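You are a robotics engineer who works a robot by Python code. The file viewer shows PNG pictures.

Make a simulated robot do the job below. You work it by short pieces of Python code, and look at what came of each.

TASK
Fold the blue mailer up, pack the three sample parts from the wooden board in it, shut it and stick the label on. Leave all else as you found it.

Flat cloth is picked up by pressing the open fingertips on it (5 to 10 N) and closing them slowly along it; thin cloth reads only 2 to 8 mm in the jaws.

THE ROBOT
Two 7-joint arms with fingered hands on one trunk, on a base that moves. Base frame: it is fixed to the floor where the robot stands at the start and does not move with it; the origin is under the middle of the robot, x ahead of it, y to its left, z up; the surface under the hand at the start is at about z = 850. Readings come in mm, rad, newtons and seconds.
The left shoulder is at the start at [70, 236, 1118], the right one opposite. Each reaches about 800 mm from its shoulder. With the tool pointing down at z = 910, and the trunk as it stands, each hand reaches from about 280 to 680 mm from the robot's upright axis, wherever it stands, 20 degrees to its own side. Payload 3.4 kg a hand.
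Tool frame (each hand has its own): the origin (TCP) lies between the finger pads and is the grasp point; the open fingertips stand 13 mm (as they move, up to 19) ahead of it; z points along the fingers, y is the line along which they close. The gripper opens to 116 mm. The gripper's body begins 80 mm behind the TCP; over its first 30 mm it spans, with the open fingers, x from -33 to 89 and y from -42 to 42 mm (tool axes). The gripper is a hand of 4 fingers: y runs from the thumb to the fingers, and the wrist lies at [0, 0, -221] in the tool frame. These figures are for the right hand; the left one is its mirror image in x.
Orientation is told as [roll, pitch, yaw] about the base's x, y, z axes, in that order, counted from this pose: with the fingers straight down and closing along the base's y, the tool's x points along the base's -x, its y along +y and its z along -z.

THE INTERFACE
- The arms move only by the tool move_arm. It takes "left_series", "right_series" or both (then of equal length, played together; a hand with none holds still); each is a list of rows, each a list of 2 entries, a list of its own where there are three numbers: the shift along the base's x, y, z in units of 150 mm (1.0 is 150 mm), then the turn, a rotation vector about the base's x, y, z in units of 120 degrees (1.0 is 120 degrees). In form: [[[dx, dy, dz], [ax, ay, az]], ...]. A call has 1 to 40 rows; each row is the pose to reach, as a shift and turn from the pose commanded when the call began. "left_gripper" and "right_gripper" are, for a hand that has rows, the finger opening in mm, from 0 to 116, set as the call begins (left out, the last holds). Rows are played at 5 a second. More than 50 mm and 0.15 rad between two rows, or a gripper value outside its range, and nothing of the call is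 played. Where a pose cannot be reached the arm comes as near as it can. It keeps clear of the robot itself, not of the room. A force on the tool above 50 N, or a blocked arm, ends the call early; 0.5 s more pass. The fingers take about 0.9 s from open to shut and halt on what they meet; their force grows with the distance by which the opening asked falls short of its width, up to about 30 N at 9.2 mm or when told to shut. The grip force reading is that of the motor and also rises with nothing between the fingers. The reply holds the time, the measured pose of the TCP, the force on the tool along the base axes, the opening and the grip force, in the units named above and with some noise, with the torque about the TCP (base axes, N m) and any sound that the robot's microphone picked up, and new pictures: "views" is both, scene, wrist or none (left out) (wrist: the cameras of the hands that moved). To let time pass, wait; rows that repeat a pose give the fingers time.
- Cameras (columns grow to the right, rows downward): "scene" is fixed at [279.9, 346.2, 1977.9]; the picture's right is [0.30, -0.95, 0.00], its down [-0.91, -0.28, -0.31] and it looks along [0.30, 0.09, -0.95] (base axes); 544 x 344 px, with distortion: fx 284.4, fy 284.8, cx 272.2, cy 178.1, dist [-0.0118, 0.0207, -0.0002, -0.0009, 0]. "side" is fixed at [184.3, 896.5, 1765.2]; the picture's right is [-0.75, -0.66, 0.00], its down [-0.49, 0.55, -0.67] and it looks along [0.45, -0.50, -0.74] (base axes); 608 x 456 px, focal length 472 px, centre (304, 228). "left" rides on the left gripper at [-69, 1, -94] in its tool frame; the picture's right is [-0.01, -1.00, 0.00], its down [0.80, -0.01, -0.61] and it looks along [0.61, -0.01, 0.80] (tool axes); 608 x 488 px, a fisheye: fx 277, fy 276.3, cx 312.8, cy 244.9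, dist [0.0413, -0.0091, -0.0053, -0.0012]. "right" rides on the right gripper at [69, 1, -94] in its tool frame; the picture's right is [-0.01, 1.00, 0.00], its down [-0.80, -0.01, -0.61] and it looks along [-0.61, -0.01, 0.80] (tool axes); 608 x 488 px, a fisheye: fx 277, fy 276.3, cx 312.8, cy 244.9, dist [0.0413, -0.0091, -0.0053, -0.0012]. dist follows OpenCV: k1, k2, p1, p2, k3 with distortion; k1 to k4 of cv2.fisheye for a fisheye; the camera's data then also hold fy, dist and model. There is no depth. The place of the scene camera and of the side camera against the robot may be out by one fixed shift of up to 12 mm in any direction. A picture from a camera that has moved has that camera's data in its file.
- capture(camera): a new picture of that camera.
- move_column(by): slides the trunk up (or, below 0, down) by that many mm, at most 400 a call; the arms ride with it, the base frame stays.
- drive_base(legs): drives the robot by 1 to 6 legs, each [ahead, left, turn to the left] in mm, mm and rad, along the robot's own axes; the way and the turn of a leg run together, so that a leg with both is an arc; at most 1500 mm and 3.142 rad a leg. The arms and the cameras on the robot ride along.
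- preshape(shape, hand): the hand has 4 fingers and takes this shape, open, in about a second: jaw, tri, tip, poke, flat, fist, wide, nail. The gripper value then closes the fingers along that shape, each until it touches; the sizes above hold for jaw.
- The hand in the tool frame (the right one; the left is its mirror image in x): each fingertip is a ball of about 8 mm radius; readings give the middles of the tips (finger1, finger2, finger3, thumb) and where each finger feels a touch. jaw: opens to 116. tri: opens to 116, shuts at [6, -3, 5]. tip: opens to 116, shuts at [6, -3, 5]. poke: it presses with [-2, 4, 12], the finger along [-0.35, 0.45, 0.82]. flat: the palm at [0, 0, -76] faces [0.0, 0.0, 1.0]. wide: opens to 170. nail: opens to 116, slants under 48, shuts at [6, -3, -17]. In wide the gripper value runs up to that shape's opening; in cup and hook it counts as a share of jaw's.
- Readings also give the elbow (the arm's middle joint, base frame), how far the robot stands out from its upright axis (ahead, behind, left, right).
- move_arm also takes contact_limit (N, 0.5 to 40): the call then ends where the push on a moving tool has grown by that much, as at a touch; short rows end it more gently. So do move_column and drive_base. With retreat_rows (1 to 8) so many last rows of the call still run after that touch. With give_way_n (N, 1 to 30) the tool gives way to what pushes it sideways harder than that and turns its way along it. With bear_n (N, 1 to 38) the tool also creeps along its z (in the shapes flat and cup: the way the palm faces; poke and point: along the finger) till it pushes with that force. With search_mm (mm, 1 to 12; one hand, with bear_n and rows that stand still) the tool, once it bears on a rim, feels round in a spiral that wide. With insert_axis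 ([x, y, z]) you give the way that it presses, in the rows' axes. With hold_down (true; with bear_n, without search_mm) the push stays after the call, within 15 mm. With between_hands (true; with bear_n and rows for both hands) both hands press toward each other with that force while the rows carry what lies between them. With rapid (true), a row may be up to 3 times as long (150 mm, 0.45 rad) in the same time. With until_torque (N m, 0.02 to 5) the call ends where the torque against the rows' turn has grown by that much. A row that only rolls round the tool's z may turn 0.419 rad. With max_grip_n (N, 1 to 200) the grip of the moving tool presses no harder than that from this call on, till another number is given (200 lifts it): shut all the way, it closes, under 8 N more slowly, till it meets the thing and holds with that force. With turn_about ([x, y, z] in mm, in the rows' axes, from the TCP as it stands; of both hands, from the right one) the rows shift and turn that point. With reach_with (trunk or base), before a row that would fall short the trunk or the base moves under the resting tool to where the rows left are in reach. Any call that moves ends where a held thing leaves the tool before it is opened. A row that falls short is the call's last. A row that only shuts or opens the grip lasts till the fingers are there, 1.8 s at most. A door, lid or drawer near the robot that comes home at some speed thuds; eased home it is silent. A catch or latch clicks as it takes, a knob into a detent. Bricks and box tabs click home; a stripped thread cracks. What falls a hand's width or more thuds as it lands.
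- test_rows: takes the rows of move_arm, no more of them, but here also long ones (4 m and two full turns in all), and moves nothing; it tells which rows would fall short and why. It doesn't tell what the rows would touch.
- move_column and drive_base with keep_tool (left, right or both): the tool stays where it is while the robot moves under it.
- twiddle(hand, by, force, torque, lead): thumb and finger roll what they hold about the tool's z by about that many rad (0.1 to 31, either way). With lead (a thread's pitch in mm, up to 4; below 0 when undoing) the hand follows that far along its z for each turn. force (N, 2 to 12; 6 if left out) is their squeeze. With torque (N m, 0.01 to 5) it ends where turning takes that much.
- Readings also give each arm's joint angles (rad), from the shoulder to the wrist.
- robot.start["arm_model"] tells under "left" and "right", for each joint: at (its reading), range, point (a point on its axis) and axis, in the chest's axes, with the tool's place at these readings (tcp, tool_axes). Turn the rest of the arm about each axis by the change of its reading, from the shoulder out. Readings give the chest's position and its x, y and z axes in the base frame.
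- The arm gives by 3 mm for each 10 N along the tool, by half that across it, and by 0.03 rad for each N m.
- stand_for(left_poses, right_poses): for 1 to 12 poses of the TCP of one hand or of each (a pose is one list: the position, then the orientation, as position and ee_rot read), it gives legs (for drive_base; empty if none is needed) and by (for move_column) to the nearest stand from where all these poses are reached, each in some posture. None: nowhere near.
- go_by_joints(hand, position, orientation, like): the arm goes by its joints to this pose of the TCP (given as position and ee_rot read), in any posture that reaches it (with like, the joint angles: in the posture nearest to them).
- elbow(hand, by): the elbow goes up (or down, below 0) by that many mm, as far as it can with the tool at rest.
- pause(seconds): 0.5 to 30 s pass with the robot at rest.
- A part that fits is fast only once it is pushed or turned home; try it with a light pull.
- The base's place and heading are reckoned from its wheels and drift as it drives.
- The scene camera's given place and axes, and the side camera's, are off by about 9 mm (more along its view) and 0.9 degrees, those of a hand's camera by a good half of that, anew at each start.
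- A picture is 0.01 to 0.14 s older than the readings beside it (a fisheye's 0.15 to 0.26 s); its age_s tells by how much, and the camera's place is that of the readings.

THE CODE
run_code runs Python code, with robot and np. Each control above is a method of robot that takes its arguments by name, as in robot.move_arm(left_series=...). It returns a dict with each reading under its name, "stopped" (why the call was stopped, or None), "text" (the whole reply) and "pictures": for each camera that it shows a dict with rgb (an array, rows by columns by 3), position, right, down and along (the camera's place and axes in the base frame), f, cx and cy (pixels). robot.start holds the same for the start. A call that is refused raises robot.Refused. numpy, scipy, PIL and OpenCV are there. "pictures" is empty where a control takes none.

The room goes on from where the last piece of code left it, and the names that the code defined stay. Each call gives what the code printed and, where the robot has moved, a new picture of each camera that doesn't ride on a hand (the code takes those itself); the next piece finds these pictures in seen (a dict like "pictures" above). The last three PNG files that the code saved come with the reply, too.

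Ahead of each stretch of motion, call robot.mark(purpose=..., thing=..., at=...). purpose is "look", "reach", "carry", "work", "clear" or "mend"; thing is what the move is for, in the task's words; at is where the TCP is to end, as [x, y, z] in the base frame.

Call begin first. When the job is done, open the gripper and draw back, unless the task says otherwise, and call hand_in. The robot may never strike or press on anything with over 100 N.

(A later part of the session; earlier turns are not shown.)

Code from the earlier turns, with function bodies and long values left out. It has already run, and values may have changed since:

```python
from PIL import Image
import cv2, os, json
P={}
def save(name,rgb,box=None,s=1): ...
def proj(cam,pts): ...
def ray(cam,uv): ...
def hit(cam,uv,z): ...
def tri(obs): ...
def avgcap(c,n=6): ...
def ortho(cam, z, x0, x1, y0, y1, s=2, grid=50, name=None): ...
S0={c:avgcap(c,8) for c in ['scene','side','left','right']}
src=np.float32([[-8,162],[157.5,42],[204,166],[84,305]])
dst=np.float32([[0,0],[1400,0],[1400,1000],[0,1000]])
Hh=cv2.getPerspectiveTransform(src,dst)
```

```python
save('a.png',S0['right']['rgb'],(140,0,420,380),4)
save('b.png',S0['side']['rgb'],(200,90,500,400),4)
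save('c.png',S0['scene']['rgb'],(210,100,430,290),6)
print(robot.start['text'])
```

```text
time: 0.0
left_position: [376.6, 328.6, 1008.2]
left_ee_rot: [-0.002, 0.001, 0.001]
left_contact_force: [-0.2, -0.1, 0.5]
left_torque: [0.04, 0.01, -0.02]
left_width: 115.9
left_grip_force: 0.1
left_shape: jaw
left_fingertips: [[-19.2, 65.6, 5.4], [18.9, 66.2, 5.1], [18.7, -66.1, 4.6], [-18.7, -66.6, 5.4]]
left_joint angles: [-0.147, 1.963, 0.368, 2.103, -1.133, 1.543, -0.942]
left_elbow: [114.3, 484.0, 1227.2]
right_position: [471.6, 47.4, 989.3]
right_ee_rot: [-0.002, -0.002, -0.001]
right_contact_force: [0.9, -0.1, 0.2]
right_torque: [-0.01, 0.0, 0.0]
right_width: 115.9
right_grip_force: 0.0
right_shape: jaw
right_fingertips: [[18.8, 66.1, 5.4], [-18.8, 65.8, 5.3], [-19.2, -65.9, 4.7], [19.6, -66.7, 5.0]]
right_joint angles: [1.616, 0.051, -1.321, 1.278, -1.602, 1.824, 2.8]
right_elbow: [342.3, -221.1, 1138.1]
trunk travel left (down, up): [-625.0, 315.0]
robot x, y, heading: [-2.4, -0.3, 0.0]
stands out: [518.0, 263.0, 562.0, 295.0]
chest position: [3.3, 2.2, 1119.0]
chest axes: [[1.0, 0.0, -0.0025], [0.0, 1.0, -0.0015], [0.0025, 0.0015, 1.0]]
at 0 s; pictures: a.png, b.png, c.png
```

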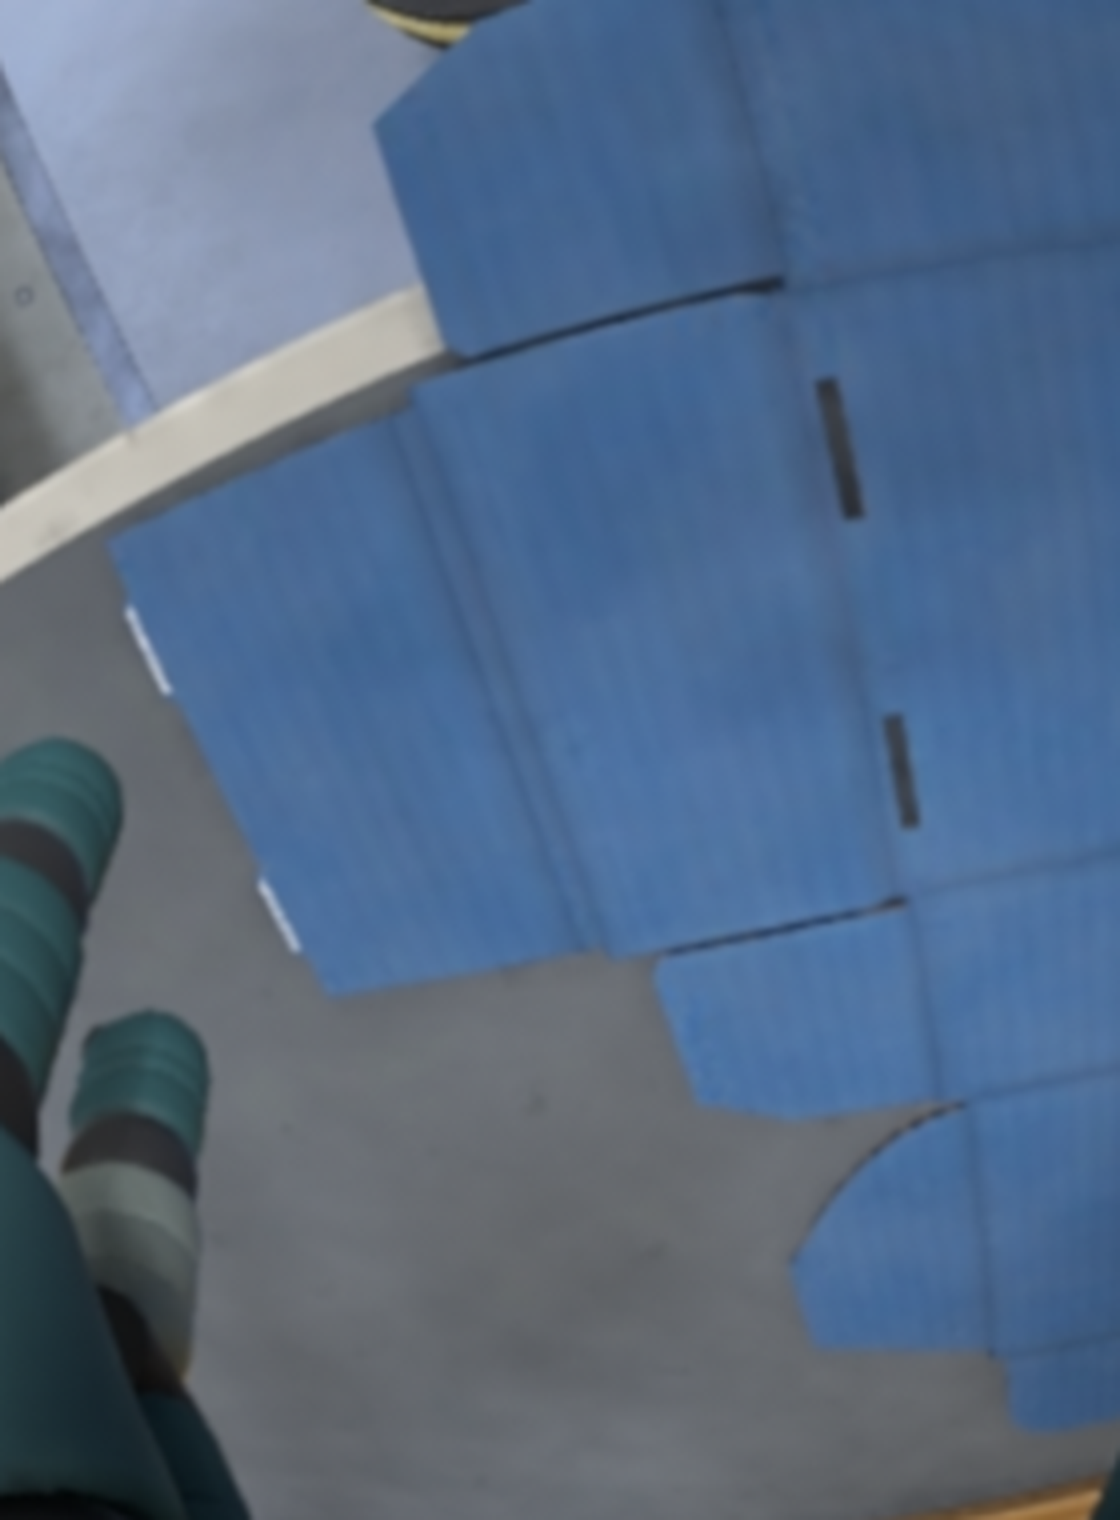

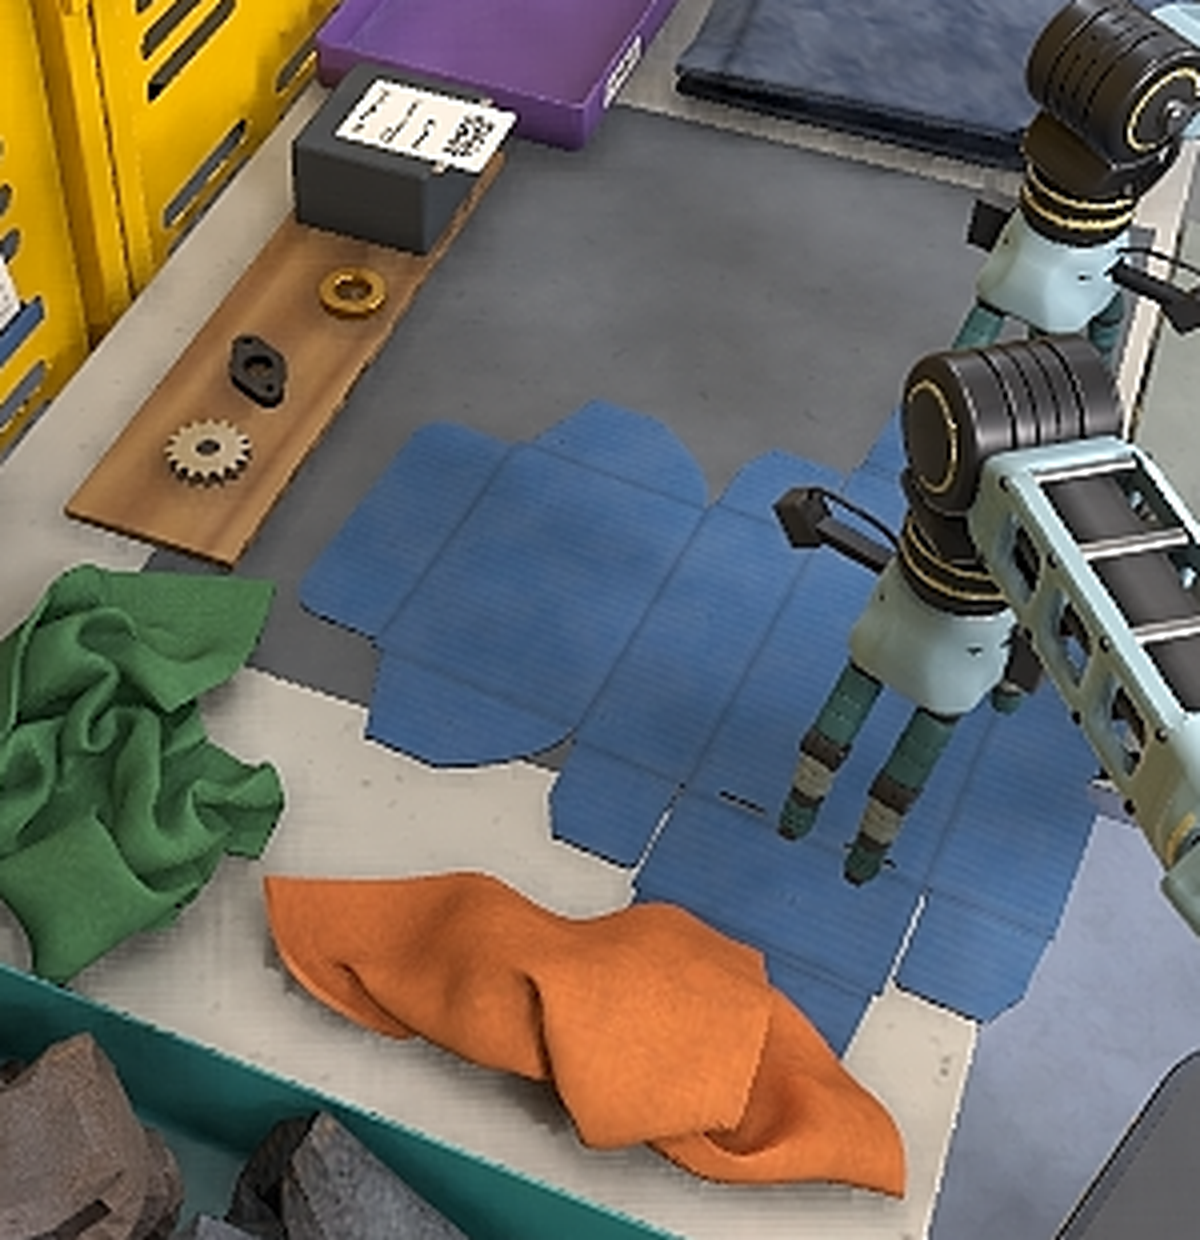

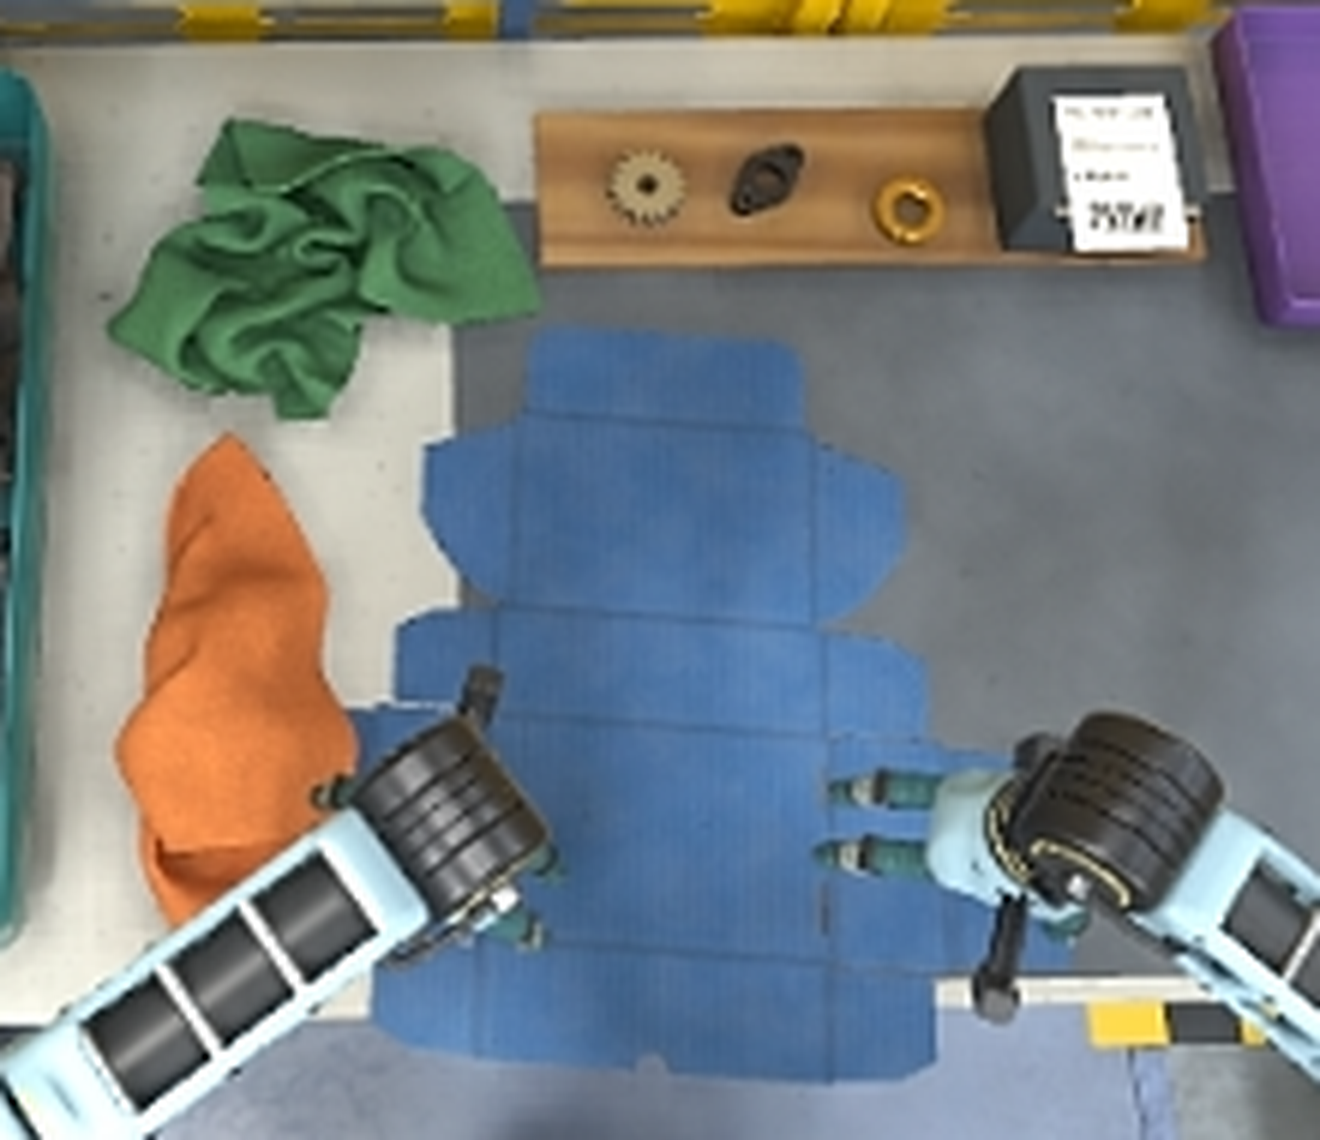

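```python
from scipy.spatial.transform import Rotation as Rot
from scipy.optimize import least_squares
def o2uv(cam,z,x1,y1,s,col,row):
    return proj(cam,np.array([x1-row/s,y1-col/s,z]))
R_=lambda c,r:o2uv(S0['right'],852,850,480,2.2,c,r)
L_=lambda c,r:o2uv(S0['left'],852,600,600,2.2,c,r)
D_=lambda c,r:o2uv(S0['side'],852,1000,650,1.6,c,r)
C_=lambda c,r:o2uv(S0['scene'],850,1000,600,1.5,c,r)
Rz_=lambda c,r:np.array([140+c/4-.5,r/4-.5])
Dz_=lambda c,r:np.array([200+c/4-.5,90+r/4-.5])
Cz_=lambda c,r:np.array([210+c/6-.5,100+r/6-.5])
obs={
'sRF0':{'right':R_(895,926),'left':L_(1153,363)},
'sRF1':{'right':R_(881,862),'left':L_(1141,302)},
'sRB0':{'right':R_(855,760),'left':L_(1116,206)},
'sRB1':{'right':R_(841,695)},
'sLF0':{'right':R_(426,1039),'left':L_(705,472)},
'sLF1':{'right':R_(412,975),'left':L_(691,411)},
'sLB0':{'right':R_(384,873),'left':L_(667,315),'side':Dz_(765,810)},
'sLB1':{'right':R_(371,808),'left':L_(653,253),'side':Dz_(720,793)},
'cFR':{'right':Rz_(783,283),'left':L_(1170,406),'scene':Cz_(829,963)},
'cFL':{'right':R_(428,1089),'left':L_(706,517),'side':Dz_(924,895)},
'cBR':{'right':Rz_(906,902),'scene':Cz_(827,738)},
'cBL':{'right':R_(352,764),'side':Dz_(683,788)},
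'oLB':{'right':R_(186,807),'left':L_(475,254),'side':Dz_(633,877)},
'oLF':{'left':L_(548,549),'side':Dz_(882,996)},
'oRB':{'right':Rz_(608,958)},'oRF':{'right':Rz_(411,389)},
'iRB':{'right':Rz_(330,997)},'iRF':{'right':Rz_(108,541)},
'i0RB':{'right':Rz_(583,948)},'i0RF':{'right':Rz_(391,414)},
'tRF0':{'right':Rz_(126,609)},'tRF1':{'right':Rz_(165,695)},'tRB0':{'right':Rz_(259,882)},'tRB1':{'right':Rz_(294,952)},
'eFR':{'right':Rz_(373,123),'scene':Cz_(936,1061)},
'eFL':{'left':L_(595,659),'side':Dz_(983,1022),'scene':Cz_(372,1030)},
'eFL2':{'left':L_(655,673),'side':Dz_(1021,1001)},
'wFL':{'left':L_(741,661),'side':Dz_(1053,936),'scene':Cz_(476,1058)},
'wFR':{'left':L_(1203,550),'scene':Cz_(834,1083)},
'eBR':{'right':Rz_(701,1105),'scene':Cz_(925,660),'side':Dz_(776,451)},
'eBR0':{'right':Rz_(654,968)},
'eBL':{'right':R_(176,684),'side':Dz_(553,836),'scene':Cz_(396,628)},
'wBR':{'right':Rz_(940,1100),'scene':Cz_(823,629),'side':Dz_(718,506)},
'lBR':{'right':Rz_(968,1102),'scene':Cz_(815,626),'side':Dz_(706,510)},
'lBL':{'right':R_(328,601),'scene':Cz_(508,603),'side':Dz_(577,728)},
'dR0':{'right':Rz_(790,1266),'scene':Cz_(904,534),'side':Dz_(665,424)},
'dR1':{'right':Rz_(817,1348),'scene':Cz_(903,475),'side':Dz_(594,400)},
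'dL0':{'right':R_(156,497),'scene':Cz_(423,503),'side':Dz_(436,765)},
'dL1':{'right':R_(131,394),'scene':Cz_(427,445),'side':Dz_(365,738)},
'kR':{'right':Rz_(1003,1354),'scene':Cz_(806,431),'side':Dz_(515,443)},
'kL':{'scene':Cz_(526,411),'side':Dz_(378,638)},
'kTR':{'scene':Cz_(785,342),'side':Dz_(418,432),'right':Rz_(1050,1433)},
'kTL':{'scene':Cz_(550,327),'side':Dz_(301,590)},
}
def adj(cam,p):
    c=dict(cam); M=np.stack([cam['right'],cam['down'],cam['along']],1)
    c['position']=cam['position']+M@p[:3]
    M2=M@Rot.from_rotvec(p[3:]).as_matrix()
    c['right'],c['down'],c['along']=M2.T
    return c
names=list(obs); cams=['scene','side','left','right']
sig={'scene':(9,.011,.6),'side':(9,.011,.6),'left':(3,.006,.6),'right':(3,.006,.6)}
def res(x):
    cp={c:x[6*i:6*i+6] for i,c in enumerate(cams)}; z=x[24]; XY=x[25:].reshape(-1,2)
    cc={c:adj(S0[c],cp[c]) for c in cams}; r=[]
    for c in cams: r+=list(cp[c][:3]/sig[c][0])+list(cp[c][3:]/sig[c][1])
    r.append((z-853)/5)
    for n,xy in zip(names,XY):
        for c,uv in obs[n].items(): r+=list((proj(cc[c],[xy[0],xy[1],z])-uv)/sig[c][2])
    return np.array(r)
x0=np.r_[np.zeros(24),852,np.concatenate([hit(S0[list(obs[n])[0]],list(obs[n].values())[0],852)[:2] for n in names])]
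sol=least_squares(res,x0,loss='soft_l1')
x=sol.x; np.set_printoptions(precision=3,suppress=True,linewidth=150)
CAL={c:x[6*i:6*i+6] for i,c in enumerate(cams)}; print(CAL,x[24],np.sqrt(np.mean(sol.fun**2)))
PT=dict(zip(names,x[25:].reshape(-1,2)))
ctr=np.mean([PT[k] for k in ['cFR','cFL','cBR','cBL']],0)
bb=PT['cFL']-PT['cFR']+PT['cBL']-PT['cBR']; bb/=np.linalg.norm(bb); aa=np.array([bb[1],-bb[0]])
print(ctr,np.degrees(np.arctan2(aa[1],aa[0])))
for n in names: print(n,np.round([(PT[n]-ctr)@aa,(PT[n]-ctr)@bb],1))
```

```text
{'scene': array([ 4.672, -1.224,  2.613, -0.001,  0.013, -0.004]), 'side': array([ 0.252,  1.707,  0.722,  0.002, -0.005,  0.001]), 'left': array([-0.994,  4.889, -6.068, -0.016, -0.005, -0.001]), 'right': array([-0.625, -2.092,  4.472,  0.001, -0.   , -0.   ])} 852.2723329398366 0.7018566554432674
[455.2   188.345] 13.496952720559918
sRF0 [ -52.3 -107.3]
sRF1 [ -23.2 -107.9]
sRB0 [  23.3 -107.1]
sRB1 [  53.  -107.8]
sLF0 [-52.7 107.2]
sLF1 [-23.4 106.8]
sLB0 [ 23.3 107.3]
sLB1 [ 52.8 106.8]
cFR [ -73.6 -111.3]
cFL [-73.9 111.8]
cBR [  73.6 -111.5]
cBL [ 73.9 111.1]
oLB [ 72.3 187.5]
oLF [-71.4 187.6]
oRB [  72.3 -188.2]
oRF [ -72.7 -187.2]
iRB [  66.2 -265.5]
iRF [ -65.6 -264.7]
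i0RB [  67.8 -193.4]
i0RF [ -69.1 -192.8]
tRF0 [ -49.4 -267.7]
tRF1 [ -26.8 -268.1]
tRB0 [  27.3 -268.1]
tRB1 [  49.8 -268.7]
eFR [-126.9 -177.7]
eFL [-126.9  178.1]
eFL2 [-140.1  152.6]
wFL [-144.2  111.1]
wFR [-143.5 -111.4]
eBR [ 128.1 -177.5]
eBR0 [  78.3 -177.6]
eBL [126.5 178.5]
wBR [ 143.6 -110.5]
lBR [ 147.  -102.6]
lBL [146.7 103.7]
dR0 [ 207.3 -166.6]
dR1 [ 258.7 -166.1]
dL0 [209.3 166.9]
dL1 [256.3 167.6]
kR [286.5 -98.8]
kL [286.9  97.4]
kTR [354.1 -80.9]
kTL [350.7  84.7]
at 0 s; pictures: none, as the robot has not moved
```

```python
R0=np.array([[-1,0,0],[0,1,0],[0,0,-1.]])
def toolR(rpy): return Rot.from_euler('xyz',rpy).as_matrix()@R0
def pose(r,h): return np.array(r[h+'_position']),toolR(r[h+'_ee_rot'])
def camtool(cam,h):
    # tool pose implied by the nominal mount
    return None
def sphere_outline(cam,c,rad):
    d=c-cam['position']; D=np.linalg.norm(d); d/=D
    e1=np.cross(d,[0.3,0.5,0.8]); e1/=np.linalg.norm(e1); e2=np.cross(d,e1)
    t=np.linspace(0,2*np.pi,40)[:,None]; s=rad/D
    return proj(cam,cam['position']+100*(d*np.sqrt(1-s*s)+s*(np.cos(t)*e1+np.sin(t)*e2)))
rs=[robot.capture(camera='left') for i in range(10)]
print(rs[0].keys())
for h in ['left','right']:
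    p=np.mean([r[h+'_position'] for r in rs],0); e=np.mean([r[h+'_ee_rot'] for r in rs],0); R=toolR(e)
    tips=np.mean([r[h+'_fingertips'] for r in rs],0); print(p,e,tips)
    cam=S0[h]; print('cam in tool',R.T@(cam['position']-p),R.T@cam['right'],R.T@cam['along'])
    s=4; im=cv2.resize(cam['rgb'],None,fx=s,fy=s,interpolation=cv2.INTER_CUBIC)
    for cc,col in [(cam,(255,0,0)),(adj(cam,CAL[h]),(255,255,0))]:
        for t in tips:
            uv=sphere_outline(cc,p+R@t,8)
            cv2.polylines(im,[np.int32((uv+.5)*s)],True,col,1)
    Image.fromarray(im[600:1300,400:2100]).save(h+'.png')
```

```text
dict_keys(['stopped', 'text', 'taken', 'pictures'])
Traceback (most recent call last):
  File "code6", line 16, in <module>
    p=np.mean([r[h+'_position'] for r in rs],0); e=np.mean([r[h+'_ee_rot'] for r in rs],0); R=toolR(e)
               ~^^^^^^^^^^^^^^^
KeyError: 'left_position'
at 0 s; pictures: none, as the robot has not moved
```

```python
print(rs[0]['text'],rs[0]['taken'])
for h in ['left','right']:
    p,R=pose(robot.start,h); tips=np.array(robot.start[h+'_fingertips'])
    cam=S0[h]; print('cam in tool',R.T@(cam['position']-p),R.T@cam['right'],R.T@cam['along'])
    print([robot.capture(camera=h)['pictures'][h]['position'] for i in range(3)])
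    s=4; im=cv2.resize(cam['rgb'],None,fx=s,fy=s,interpolation=cv2.INTER_CUBIC)
    for cc,col in [(cam,(255,0,0)),(adj(cam,CAL[h]),(255,255,0))]:
        for t in tips:
            uv=sphere_outline(cc,p+R@t,8)
            cv2.polylines(im,[np.int32((uv+.5)*s)],True,col,1)
    Image.fromarray(im[600:1300,400:2100]).save(h+'.png')
```

```text
taken 
cam in tool [-70.906   1.138 -95.273] [-0.007 -1.    -0.   ] [ 0.608 -0.005  0.794]
[array([ 447.6,  330. , 1103.4]), array([ 447.6,  330. , 1103.4]), array([ 447.6,  330. , 1103.4])]
cam in tool [ 68.606  -0.962 -96.536] [-0.01   1.    -0.001] [-0.604 -0.005  0.797]
[array([ 402.8,   46.7, 1085.7]), array([ 402.8,   46.7, 1085.7]), array([ 402.8,   46.7, 1085.7])]
at 0 s; pictures: left.png, right.png
```

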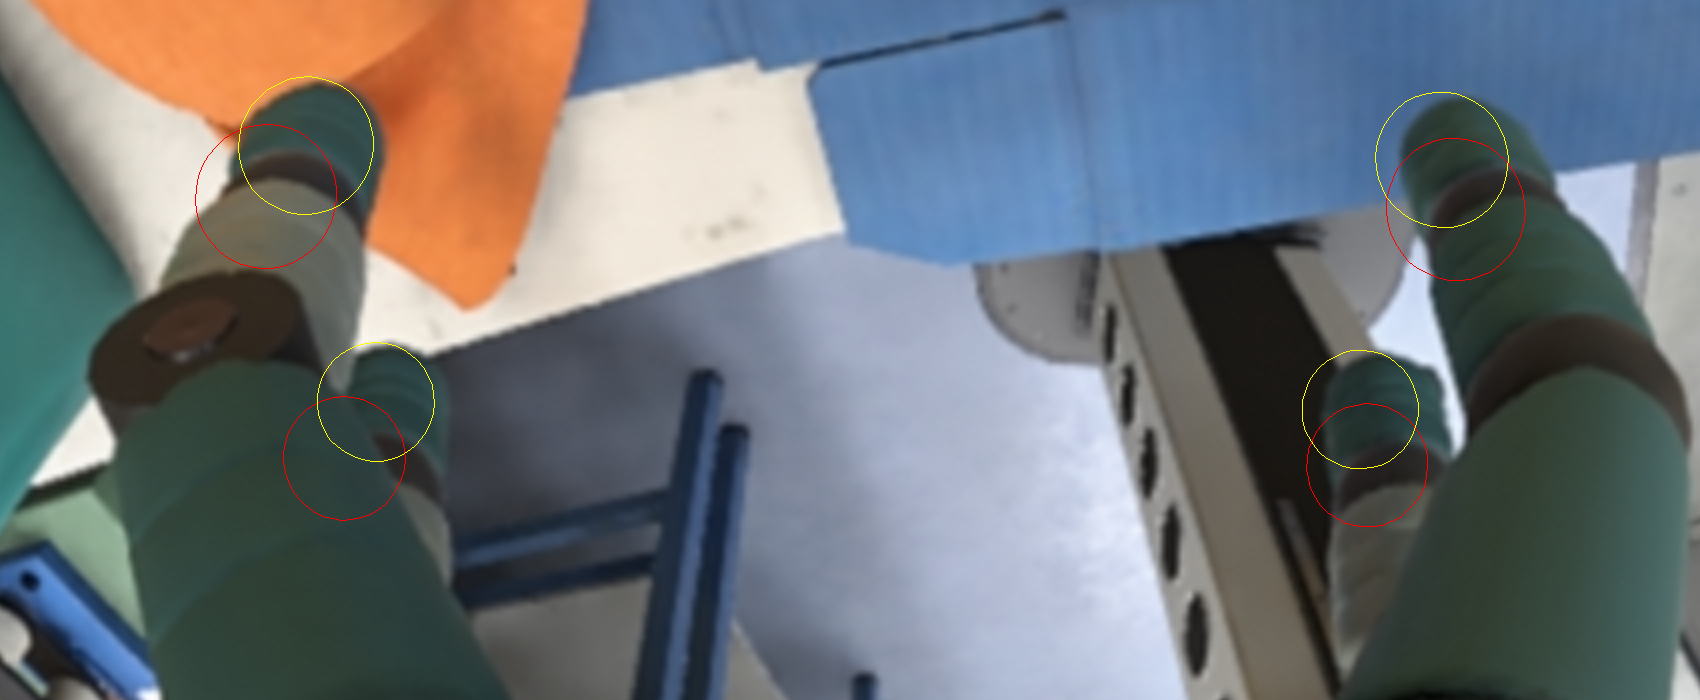

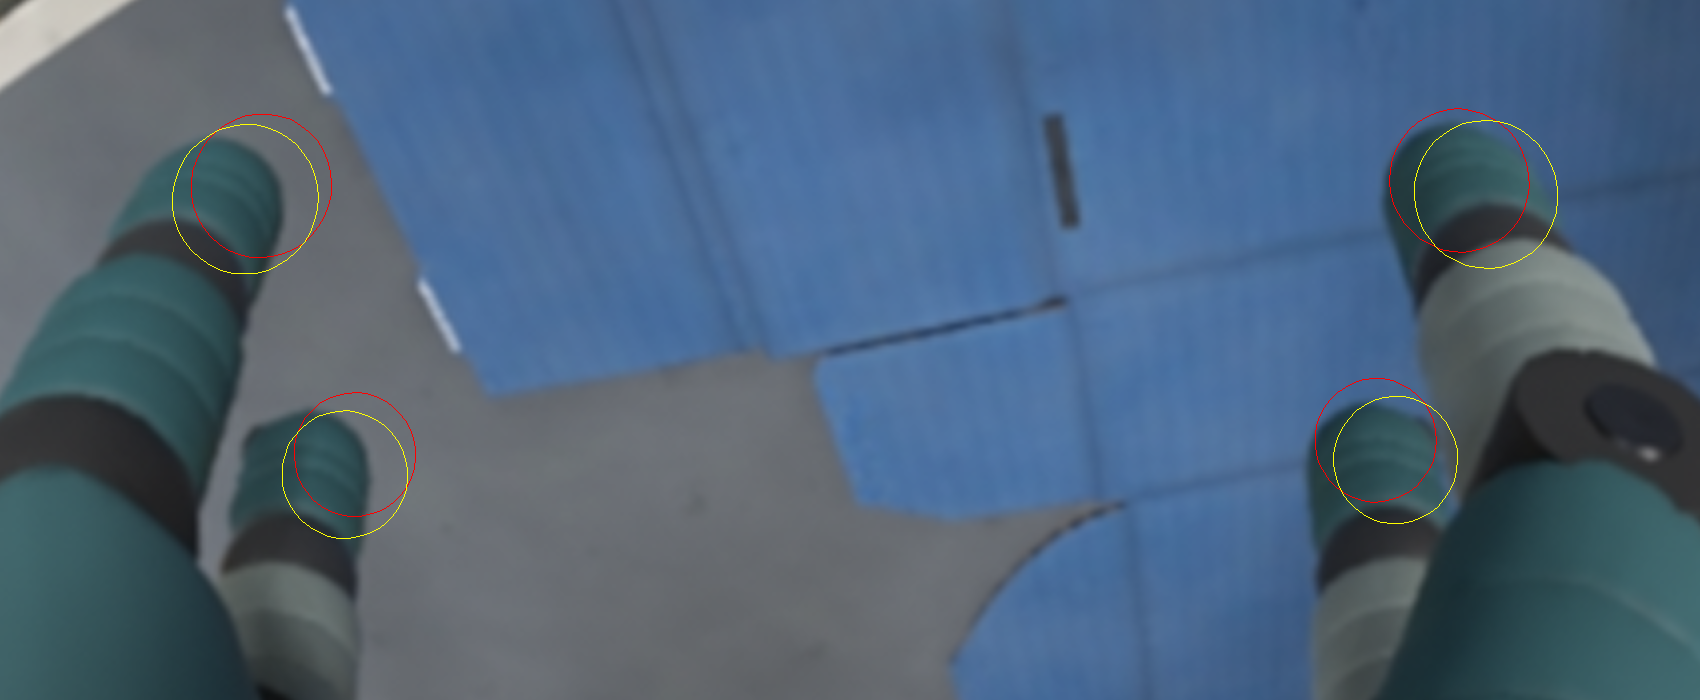

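```python
TIPO={'left':[((-19,66,5),[(325,83),(383,150),(367,103)]),((-19,-66,5),[(1462,96),(1402,150),(1418,112)]),((19,66,5),[(388,347),(451,410)]),((19,-66,5),[(1385,352),(1323,415)])],
'right':[((19,-66,5),[(220,137),(282,205),(264,156)]),((19,66,5),[(1450,124),(1384,195),(1403,145)]),((-19,-66,5),[(312,408),(370,475)]),((-19,66,5),[(1372,403),(1308,468)])]}
def res2(x):
    r=list(res(x))
    for h in ['left','right']:
        i=cams.index(h); cc=adj(S0[h],x[6*i:6*i+6]); p,R=pose(robot.start,h)
        for t,pts in TIPO[h]:
            c=p+R@np.array(t,float)
            for q in pts:
                w=ray(cc,[(q[0]+400)/4-.5,(q[1]+600)/4-.5])
                r.append((np.linalg.norm(np.cross(c-cc['position'],w))-8)/.6)
    return np.array(r)
sol=least_squares(res2,x,loss='soft_l1'); x=sol.x
CAL={c:x[6*i:6*i+6] for i,c in enumerate(cams)}; print(CAL,x[24],sol.fun[-20:])
PT=dict(zip(names,x[25:].reshape(-1,2)))
ctr=np.mean([PT[k] for k in ['cFR','cFL','cBR','cBL']],0)
bb=PT['cFL']-PT['cFR']+PT['cBL']-PT['cBR']; bb/=np.linalg.norm(bb); aa=np.array([bb[1],-bb[0]])
print(ctr,np.degrees(np.arctan2(aa[1],aa[0])))
print({n:np.round([(PT[n]-ctr)@aa,(PT[n]-ctr)@bb],1).tolist() for n in names})
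C0={c:adj(S0[c],CAL[c]) for c in cams}
def planeview(cam,o,ex,ey,W,H,s,grid=10):
    U,V=np.meshgrid(W[0]+(np.arange(int((W[1]-W[0])*s))+.5)/s,H[0]+(np.arange(int((H[1]-H[0])*s))+.5)/s)
    uv=proj(cam,o+U[...,None]*ex+V[...,None]*ey).astype(np.float32)
    im=cv2.remap(cam['rgb'],uv[...,0],uv[...,1],cv2.INTER_CUBIC)
    if grid:
        for u in np.arange(np.ceil(W[0]/grid)*grid,W[1],grid):
            cv2.putText(im,str(int(u)),(int((u-W[0])*s),12),0,.4,(255,0,0),1)
            for v in np.arange(np.ceil(H[0]/grid)*grid,H[1],grid):
                cv2.drawMarker(im,(int((u-W[0])*s),int((v-H[0])*s)),(255,0,0),cv2.MARKER_CROSS,5,1)
        for v in np.arange(np.ceil(H[0]/grid)*grid,H[1],grid): cv2.putText(im,str(int(v)),(2,int((v-H[0])*s)),0,.4,(255,0,0),1)
    return im
p,R=pose(robot.start,'right')
Image.fromarray(planeview(C0['right'],p+R@[19,0,0],R[:,1],R[:,2],(-100,100),(-100,30),6)).save('a.png')
p,R=pose(robot.start,'left')
a=planeview(C0['side'],p+R@[0,45,0],-R[:,0],R[:,2],(-120,120),(-300,30),3,20)
p,R=pose(robot.start,'right')
b=planeview(C0['side'],p+R@[0,0,0],-R[:,0],R[:,2],(-120,120),(-300,30),3,20)
Image.fromarray(np.hstack([a,b])).save('b.png')
for nm,u1,u2 in [('gear',Cz_(647,185),Dz_(208,447)),('flange',Cz_(768,180),Dz_(258,366)),('ring',Cz_(909,208),Dz_(352,290)),('labFL',Cz_(1073,251),Dz_(479,173)),('labFR',Cz_(1190,247),Dz_(518,114)),('labBL',Cz_(1055,97),Dz_(336,134)),('labBR',Cz_(1163,96),Dz_(378,80)),('boardFL',Cz_(540,265),Dz_(233,561)),('boardBL',Cz_(535,113),Dz_(66,511)),('rag tip',Cz_(232,433),Dz_(265,878))]:
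    print(nm,tri([(C0['scene'],u1),(C0['side'],u2)]))
print('ragcorner',tri([(C0['left'],L_(495,428)),(C0['side'],Dz_(770,988)),(C0['right'],R_(190,988))]))
print('edge',[hit(C0['right'],R_(1069,973),850),hit(C0['right'],R_(1320,888),850),hit(C0['left'],L_(592,651),850),hit(C0['left'],L_(330,738),850),hit(C0['scene'],[10,274],850),hit(C0['scene'],[500,265],850)])
save('c.png',S0['scene']['rgb'],(150,220,544,344),4)
```

```text
{'scene': array([ 4.989, -0.896,  7.963, -0.001,  0.01 , -0.005]), 'side': array([ 0.096,  3.227,  4.593,  0.001, -0.005,  0.   ]), 'left': array([-3.776,  4.448, -4.535, -0.015, -0.005, -0.001]), 'right': array([ 3.743, -2.669,  5.699,  0.001,  0.001, -0.001])} 852.3390814568783 [-0.494 -0.441 -0.189 -0.193 -0.418  0.335  0.135  0.224  0.776 -0.176 -0.42  -0.379  0.046 -0.536  0.115  0.046  0.921 -0.239  0.326 -0.286]
[455.071 191.999] 13.552295962849897
{'sRF0': [-52.0, -106.7], 'sRF1': [-23.1, -107.3], 'sRB0': [23.1, -106.6], 'sRB1': [52.7, -107.2], 'sLF0': [-52.4, 106.5], 'sLF1': [-23.3, 106.1], 'sLB0': [23.1, 106.6], 'sLB1': [52.4, 106.1], 'cFR': [-73.1, -110.6], 'cFL': [-73.5, 111.1], 'cBR': [73.1, -110.9], 'cBL': [73.5, 110.4], 'oLB': [71.8, 186.3], 'oLF': [-70.9, 186.5], 'oRB': [71.9, -187.1], 'oRF': [-72.2, -186.1], 'iRB': [65.8, -263.9], 'iRF': [-65.2, -263.1], 'i0RB': [67.4, -192.3], 'i0RF': [-68.7, -191.7], 'tRF0': [-49.1, -266.1], 'tRF1': [-26.6, -266.5], 'tRB0': [27.2, -266.5], 'tRB1': [49.6, -267.1], 'eFR': [-126.1, -176.7], 'eFL': [-126.2, 177.0], 'eFL2': [-139.2, 151.6], 'wFL': [-143.3, 110.5], 'wFR': [-142.7, -110.7], 'eBR': [127.4, -176.5], 'eBR0': [77.8, -176.6], 'eBL': [125.8, 177.5], 'wBR': [142.8, -109.8], 'lBR': [146.2, -102.0], 'lBL': [145.9, 103.2], 'dR0': [206.1, -165.6], 'dR1': [257.2, -165.1], 'dL0': [208.2, 166.0], 'dL1':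 [255.0, 166.8], 'kR': [284.9, -98.2], 'kL': [285.4, 96.9], 'kTR': [352.1, -80.4], 'kTL': [348.8, 84.2]}
gear (array([894.874, 318.371, 872.844]), [1.0235108157816022, 1.0235108157817887])
flange (array([929.043, 236.197, 868.937]), [2.1195614803162615, 2.1195614803160687])
ring (array([935.804, 134.133, 871.228]), [0.8981560441295501, 0.89815604412969])
labFL (array([899.853,  35.036, 937.57 ]), [1.5296999803002984, 1.5296999803003237])
labFR (array([926.421, -39.913, 937.425]), [0.9304042941427286, 0.9304042941429974])
labBL (array([1012.107,   67.331,  936.151]), [0.8928160075790527, 0.8928160075787034])
labBR (array([1035.608,   -4.016,  936.795]), [0.903578109568097, 0.9035781095679544])
boardFL (array([814.488, 374.712, 864.821]), [0.8270388031342444, 0.8270388031341831])
boardBL (array([935.532, 411.8  , 856.017]), [0.574008728260914, 0.5740087282612338])
rag tip (array([621.318, 537.796, 886.264]), [0.3271055412844826, 0.32710554128437275])
ragcorner (array([396.374, 386.609, 847.484]), [4.9910513255296, 8.130283046235695, 7.012316271173138])
edge [array([408.799,  -1.247, 850.   ]), array([ 446.869, -113.238,  850.   ]), array([293.359, 336.106, 850.   ]), array([251.521, 460.818, 850.   ]), array([  -9.196, 1244.883,  850.   ]), array([ 568.537, -488.964,  850.   ])]
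at 0 s; pictures: a.png, b.png, c.png
```

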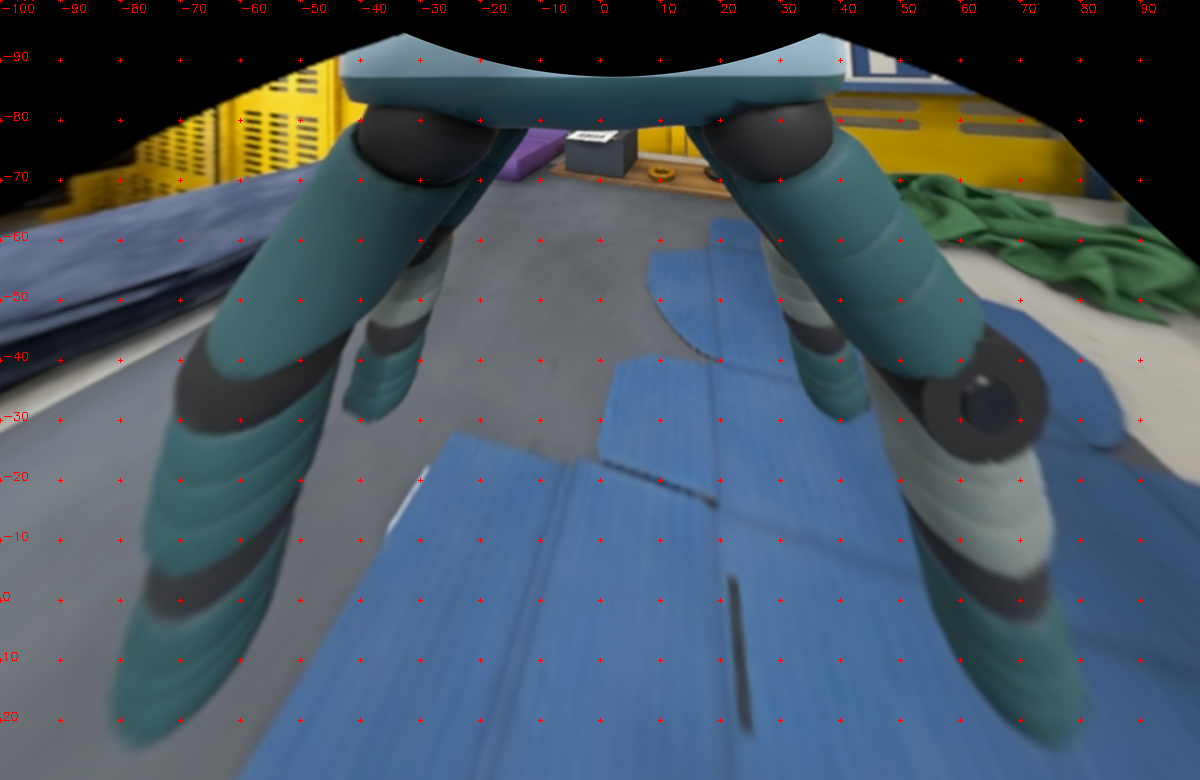

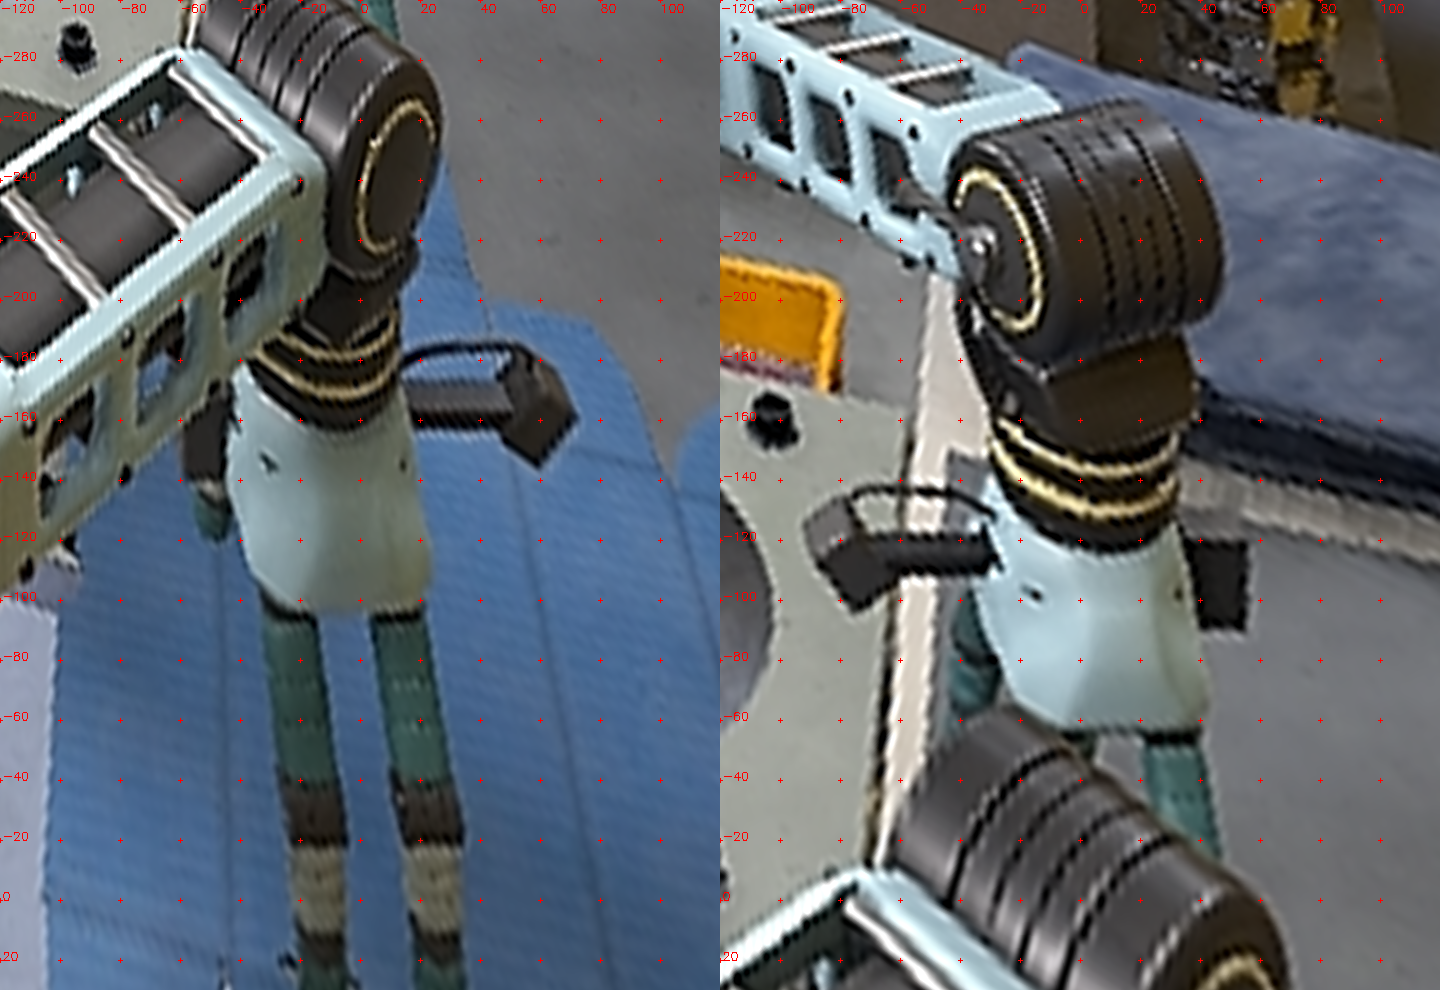

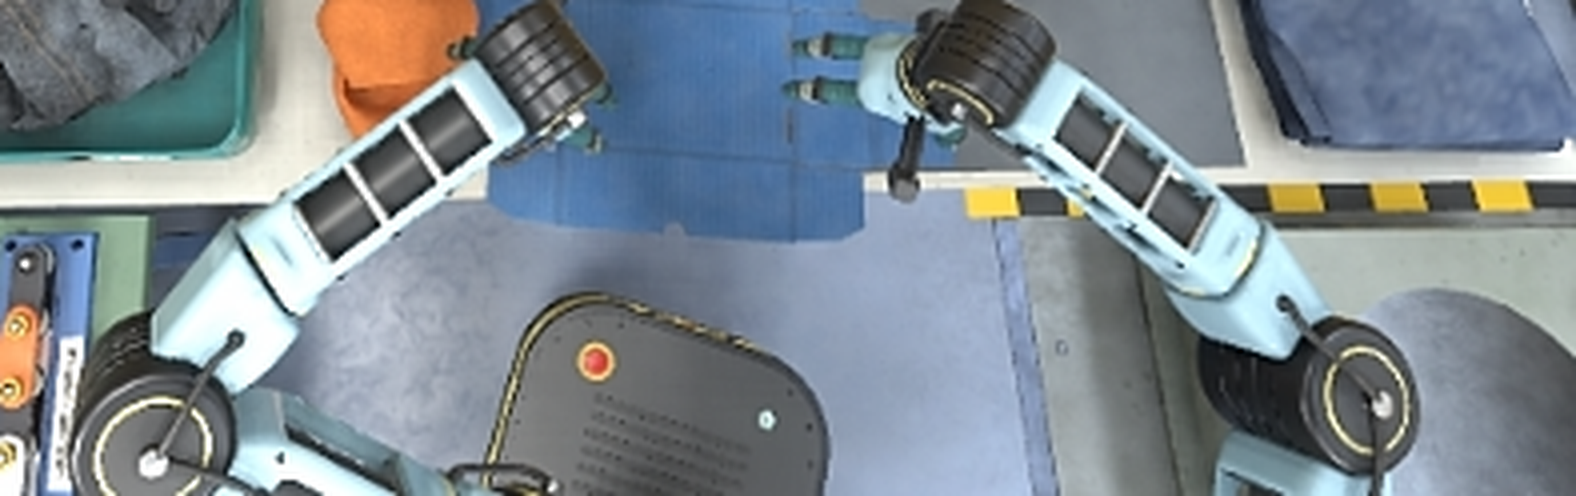

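```python
a=ortho(C0['scene'],0,-300,900,-1200,1200,.6,grid=200)
Image.fromarray(a).save('a.png')
save('b.png',S0['side']['rgb'],(400,0,608,456),3)
save('c.png',S0['left']['rgb'],(60,180,608,420),3)
print(robot.test_rows(right_series=[[[0,-1,0],[0,0,0]]]))
```

```text
{'stopped': None, 'text': 'every row is in reach\nright fingertips at the last pose, as now bent (base frame): [[452.0, -38.0, 986.0], [490.0, -38.0, 986.0], [490.0, -170.0, 986.0], [452.0, -170.0, 986.0]]', 'every row is in reach': '', 'right fingertips at the last pose, as now bent (base frame)': [[452.0, -38.0, 986.0], [490.0, -38.0, 986.0], [490.0, -170.0, 986.0], [452.0, -170.0, 986.0]], 'pictures': {}}
at 0 s; pictures: scene, side, a.png, b.png, c.png
```

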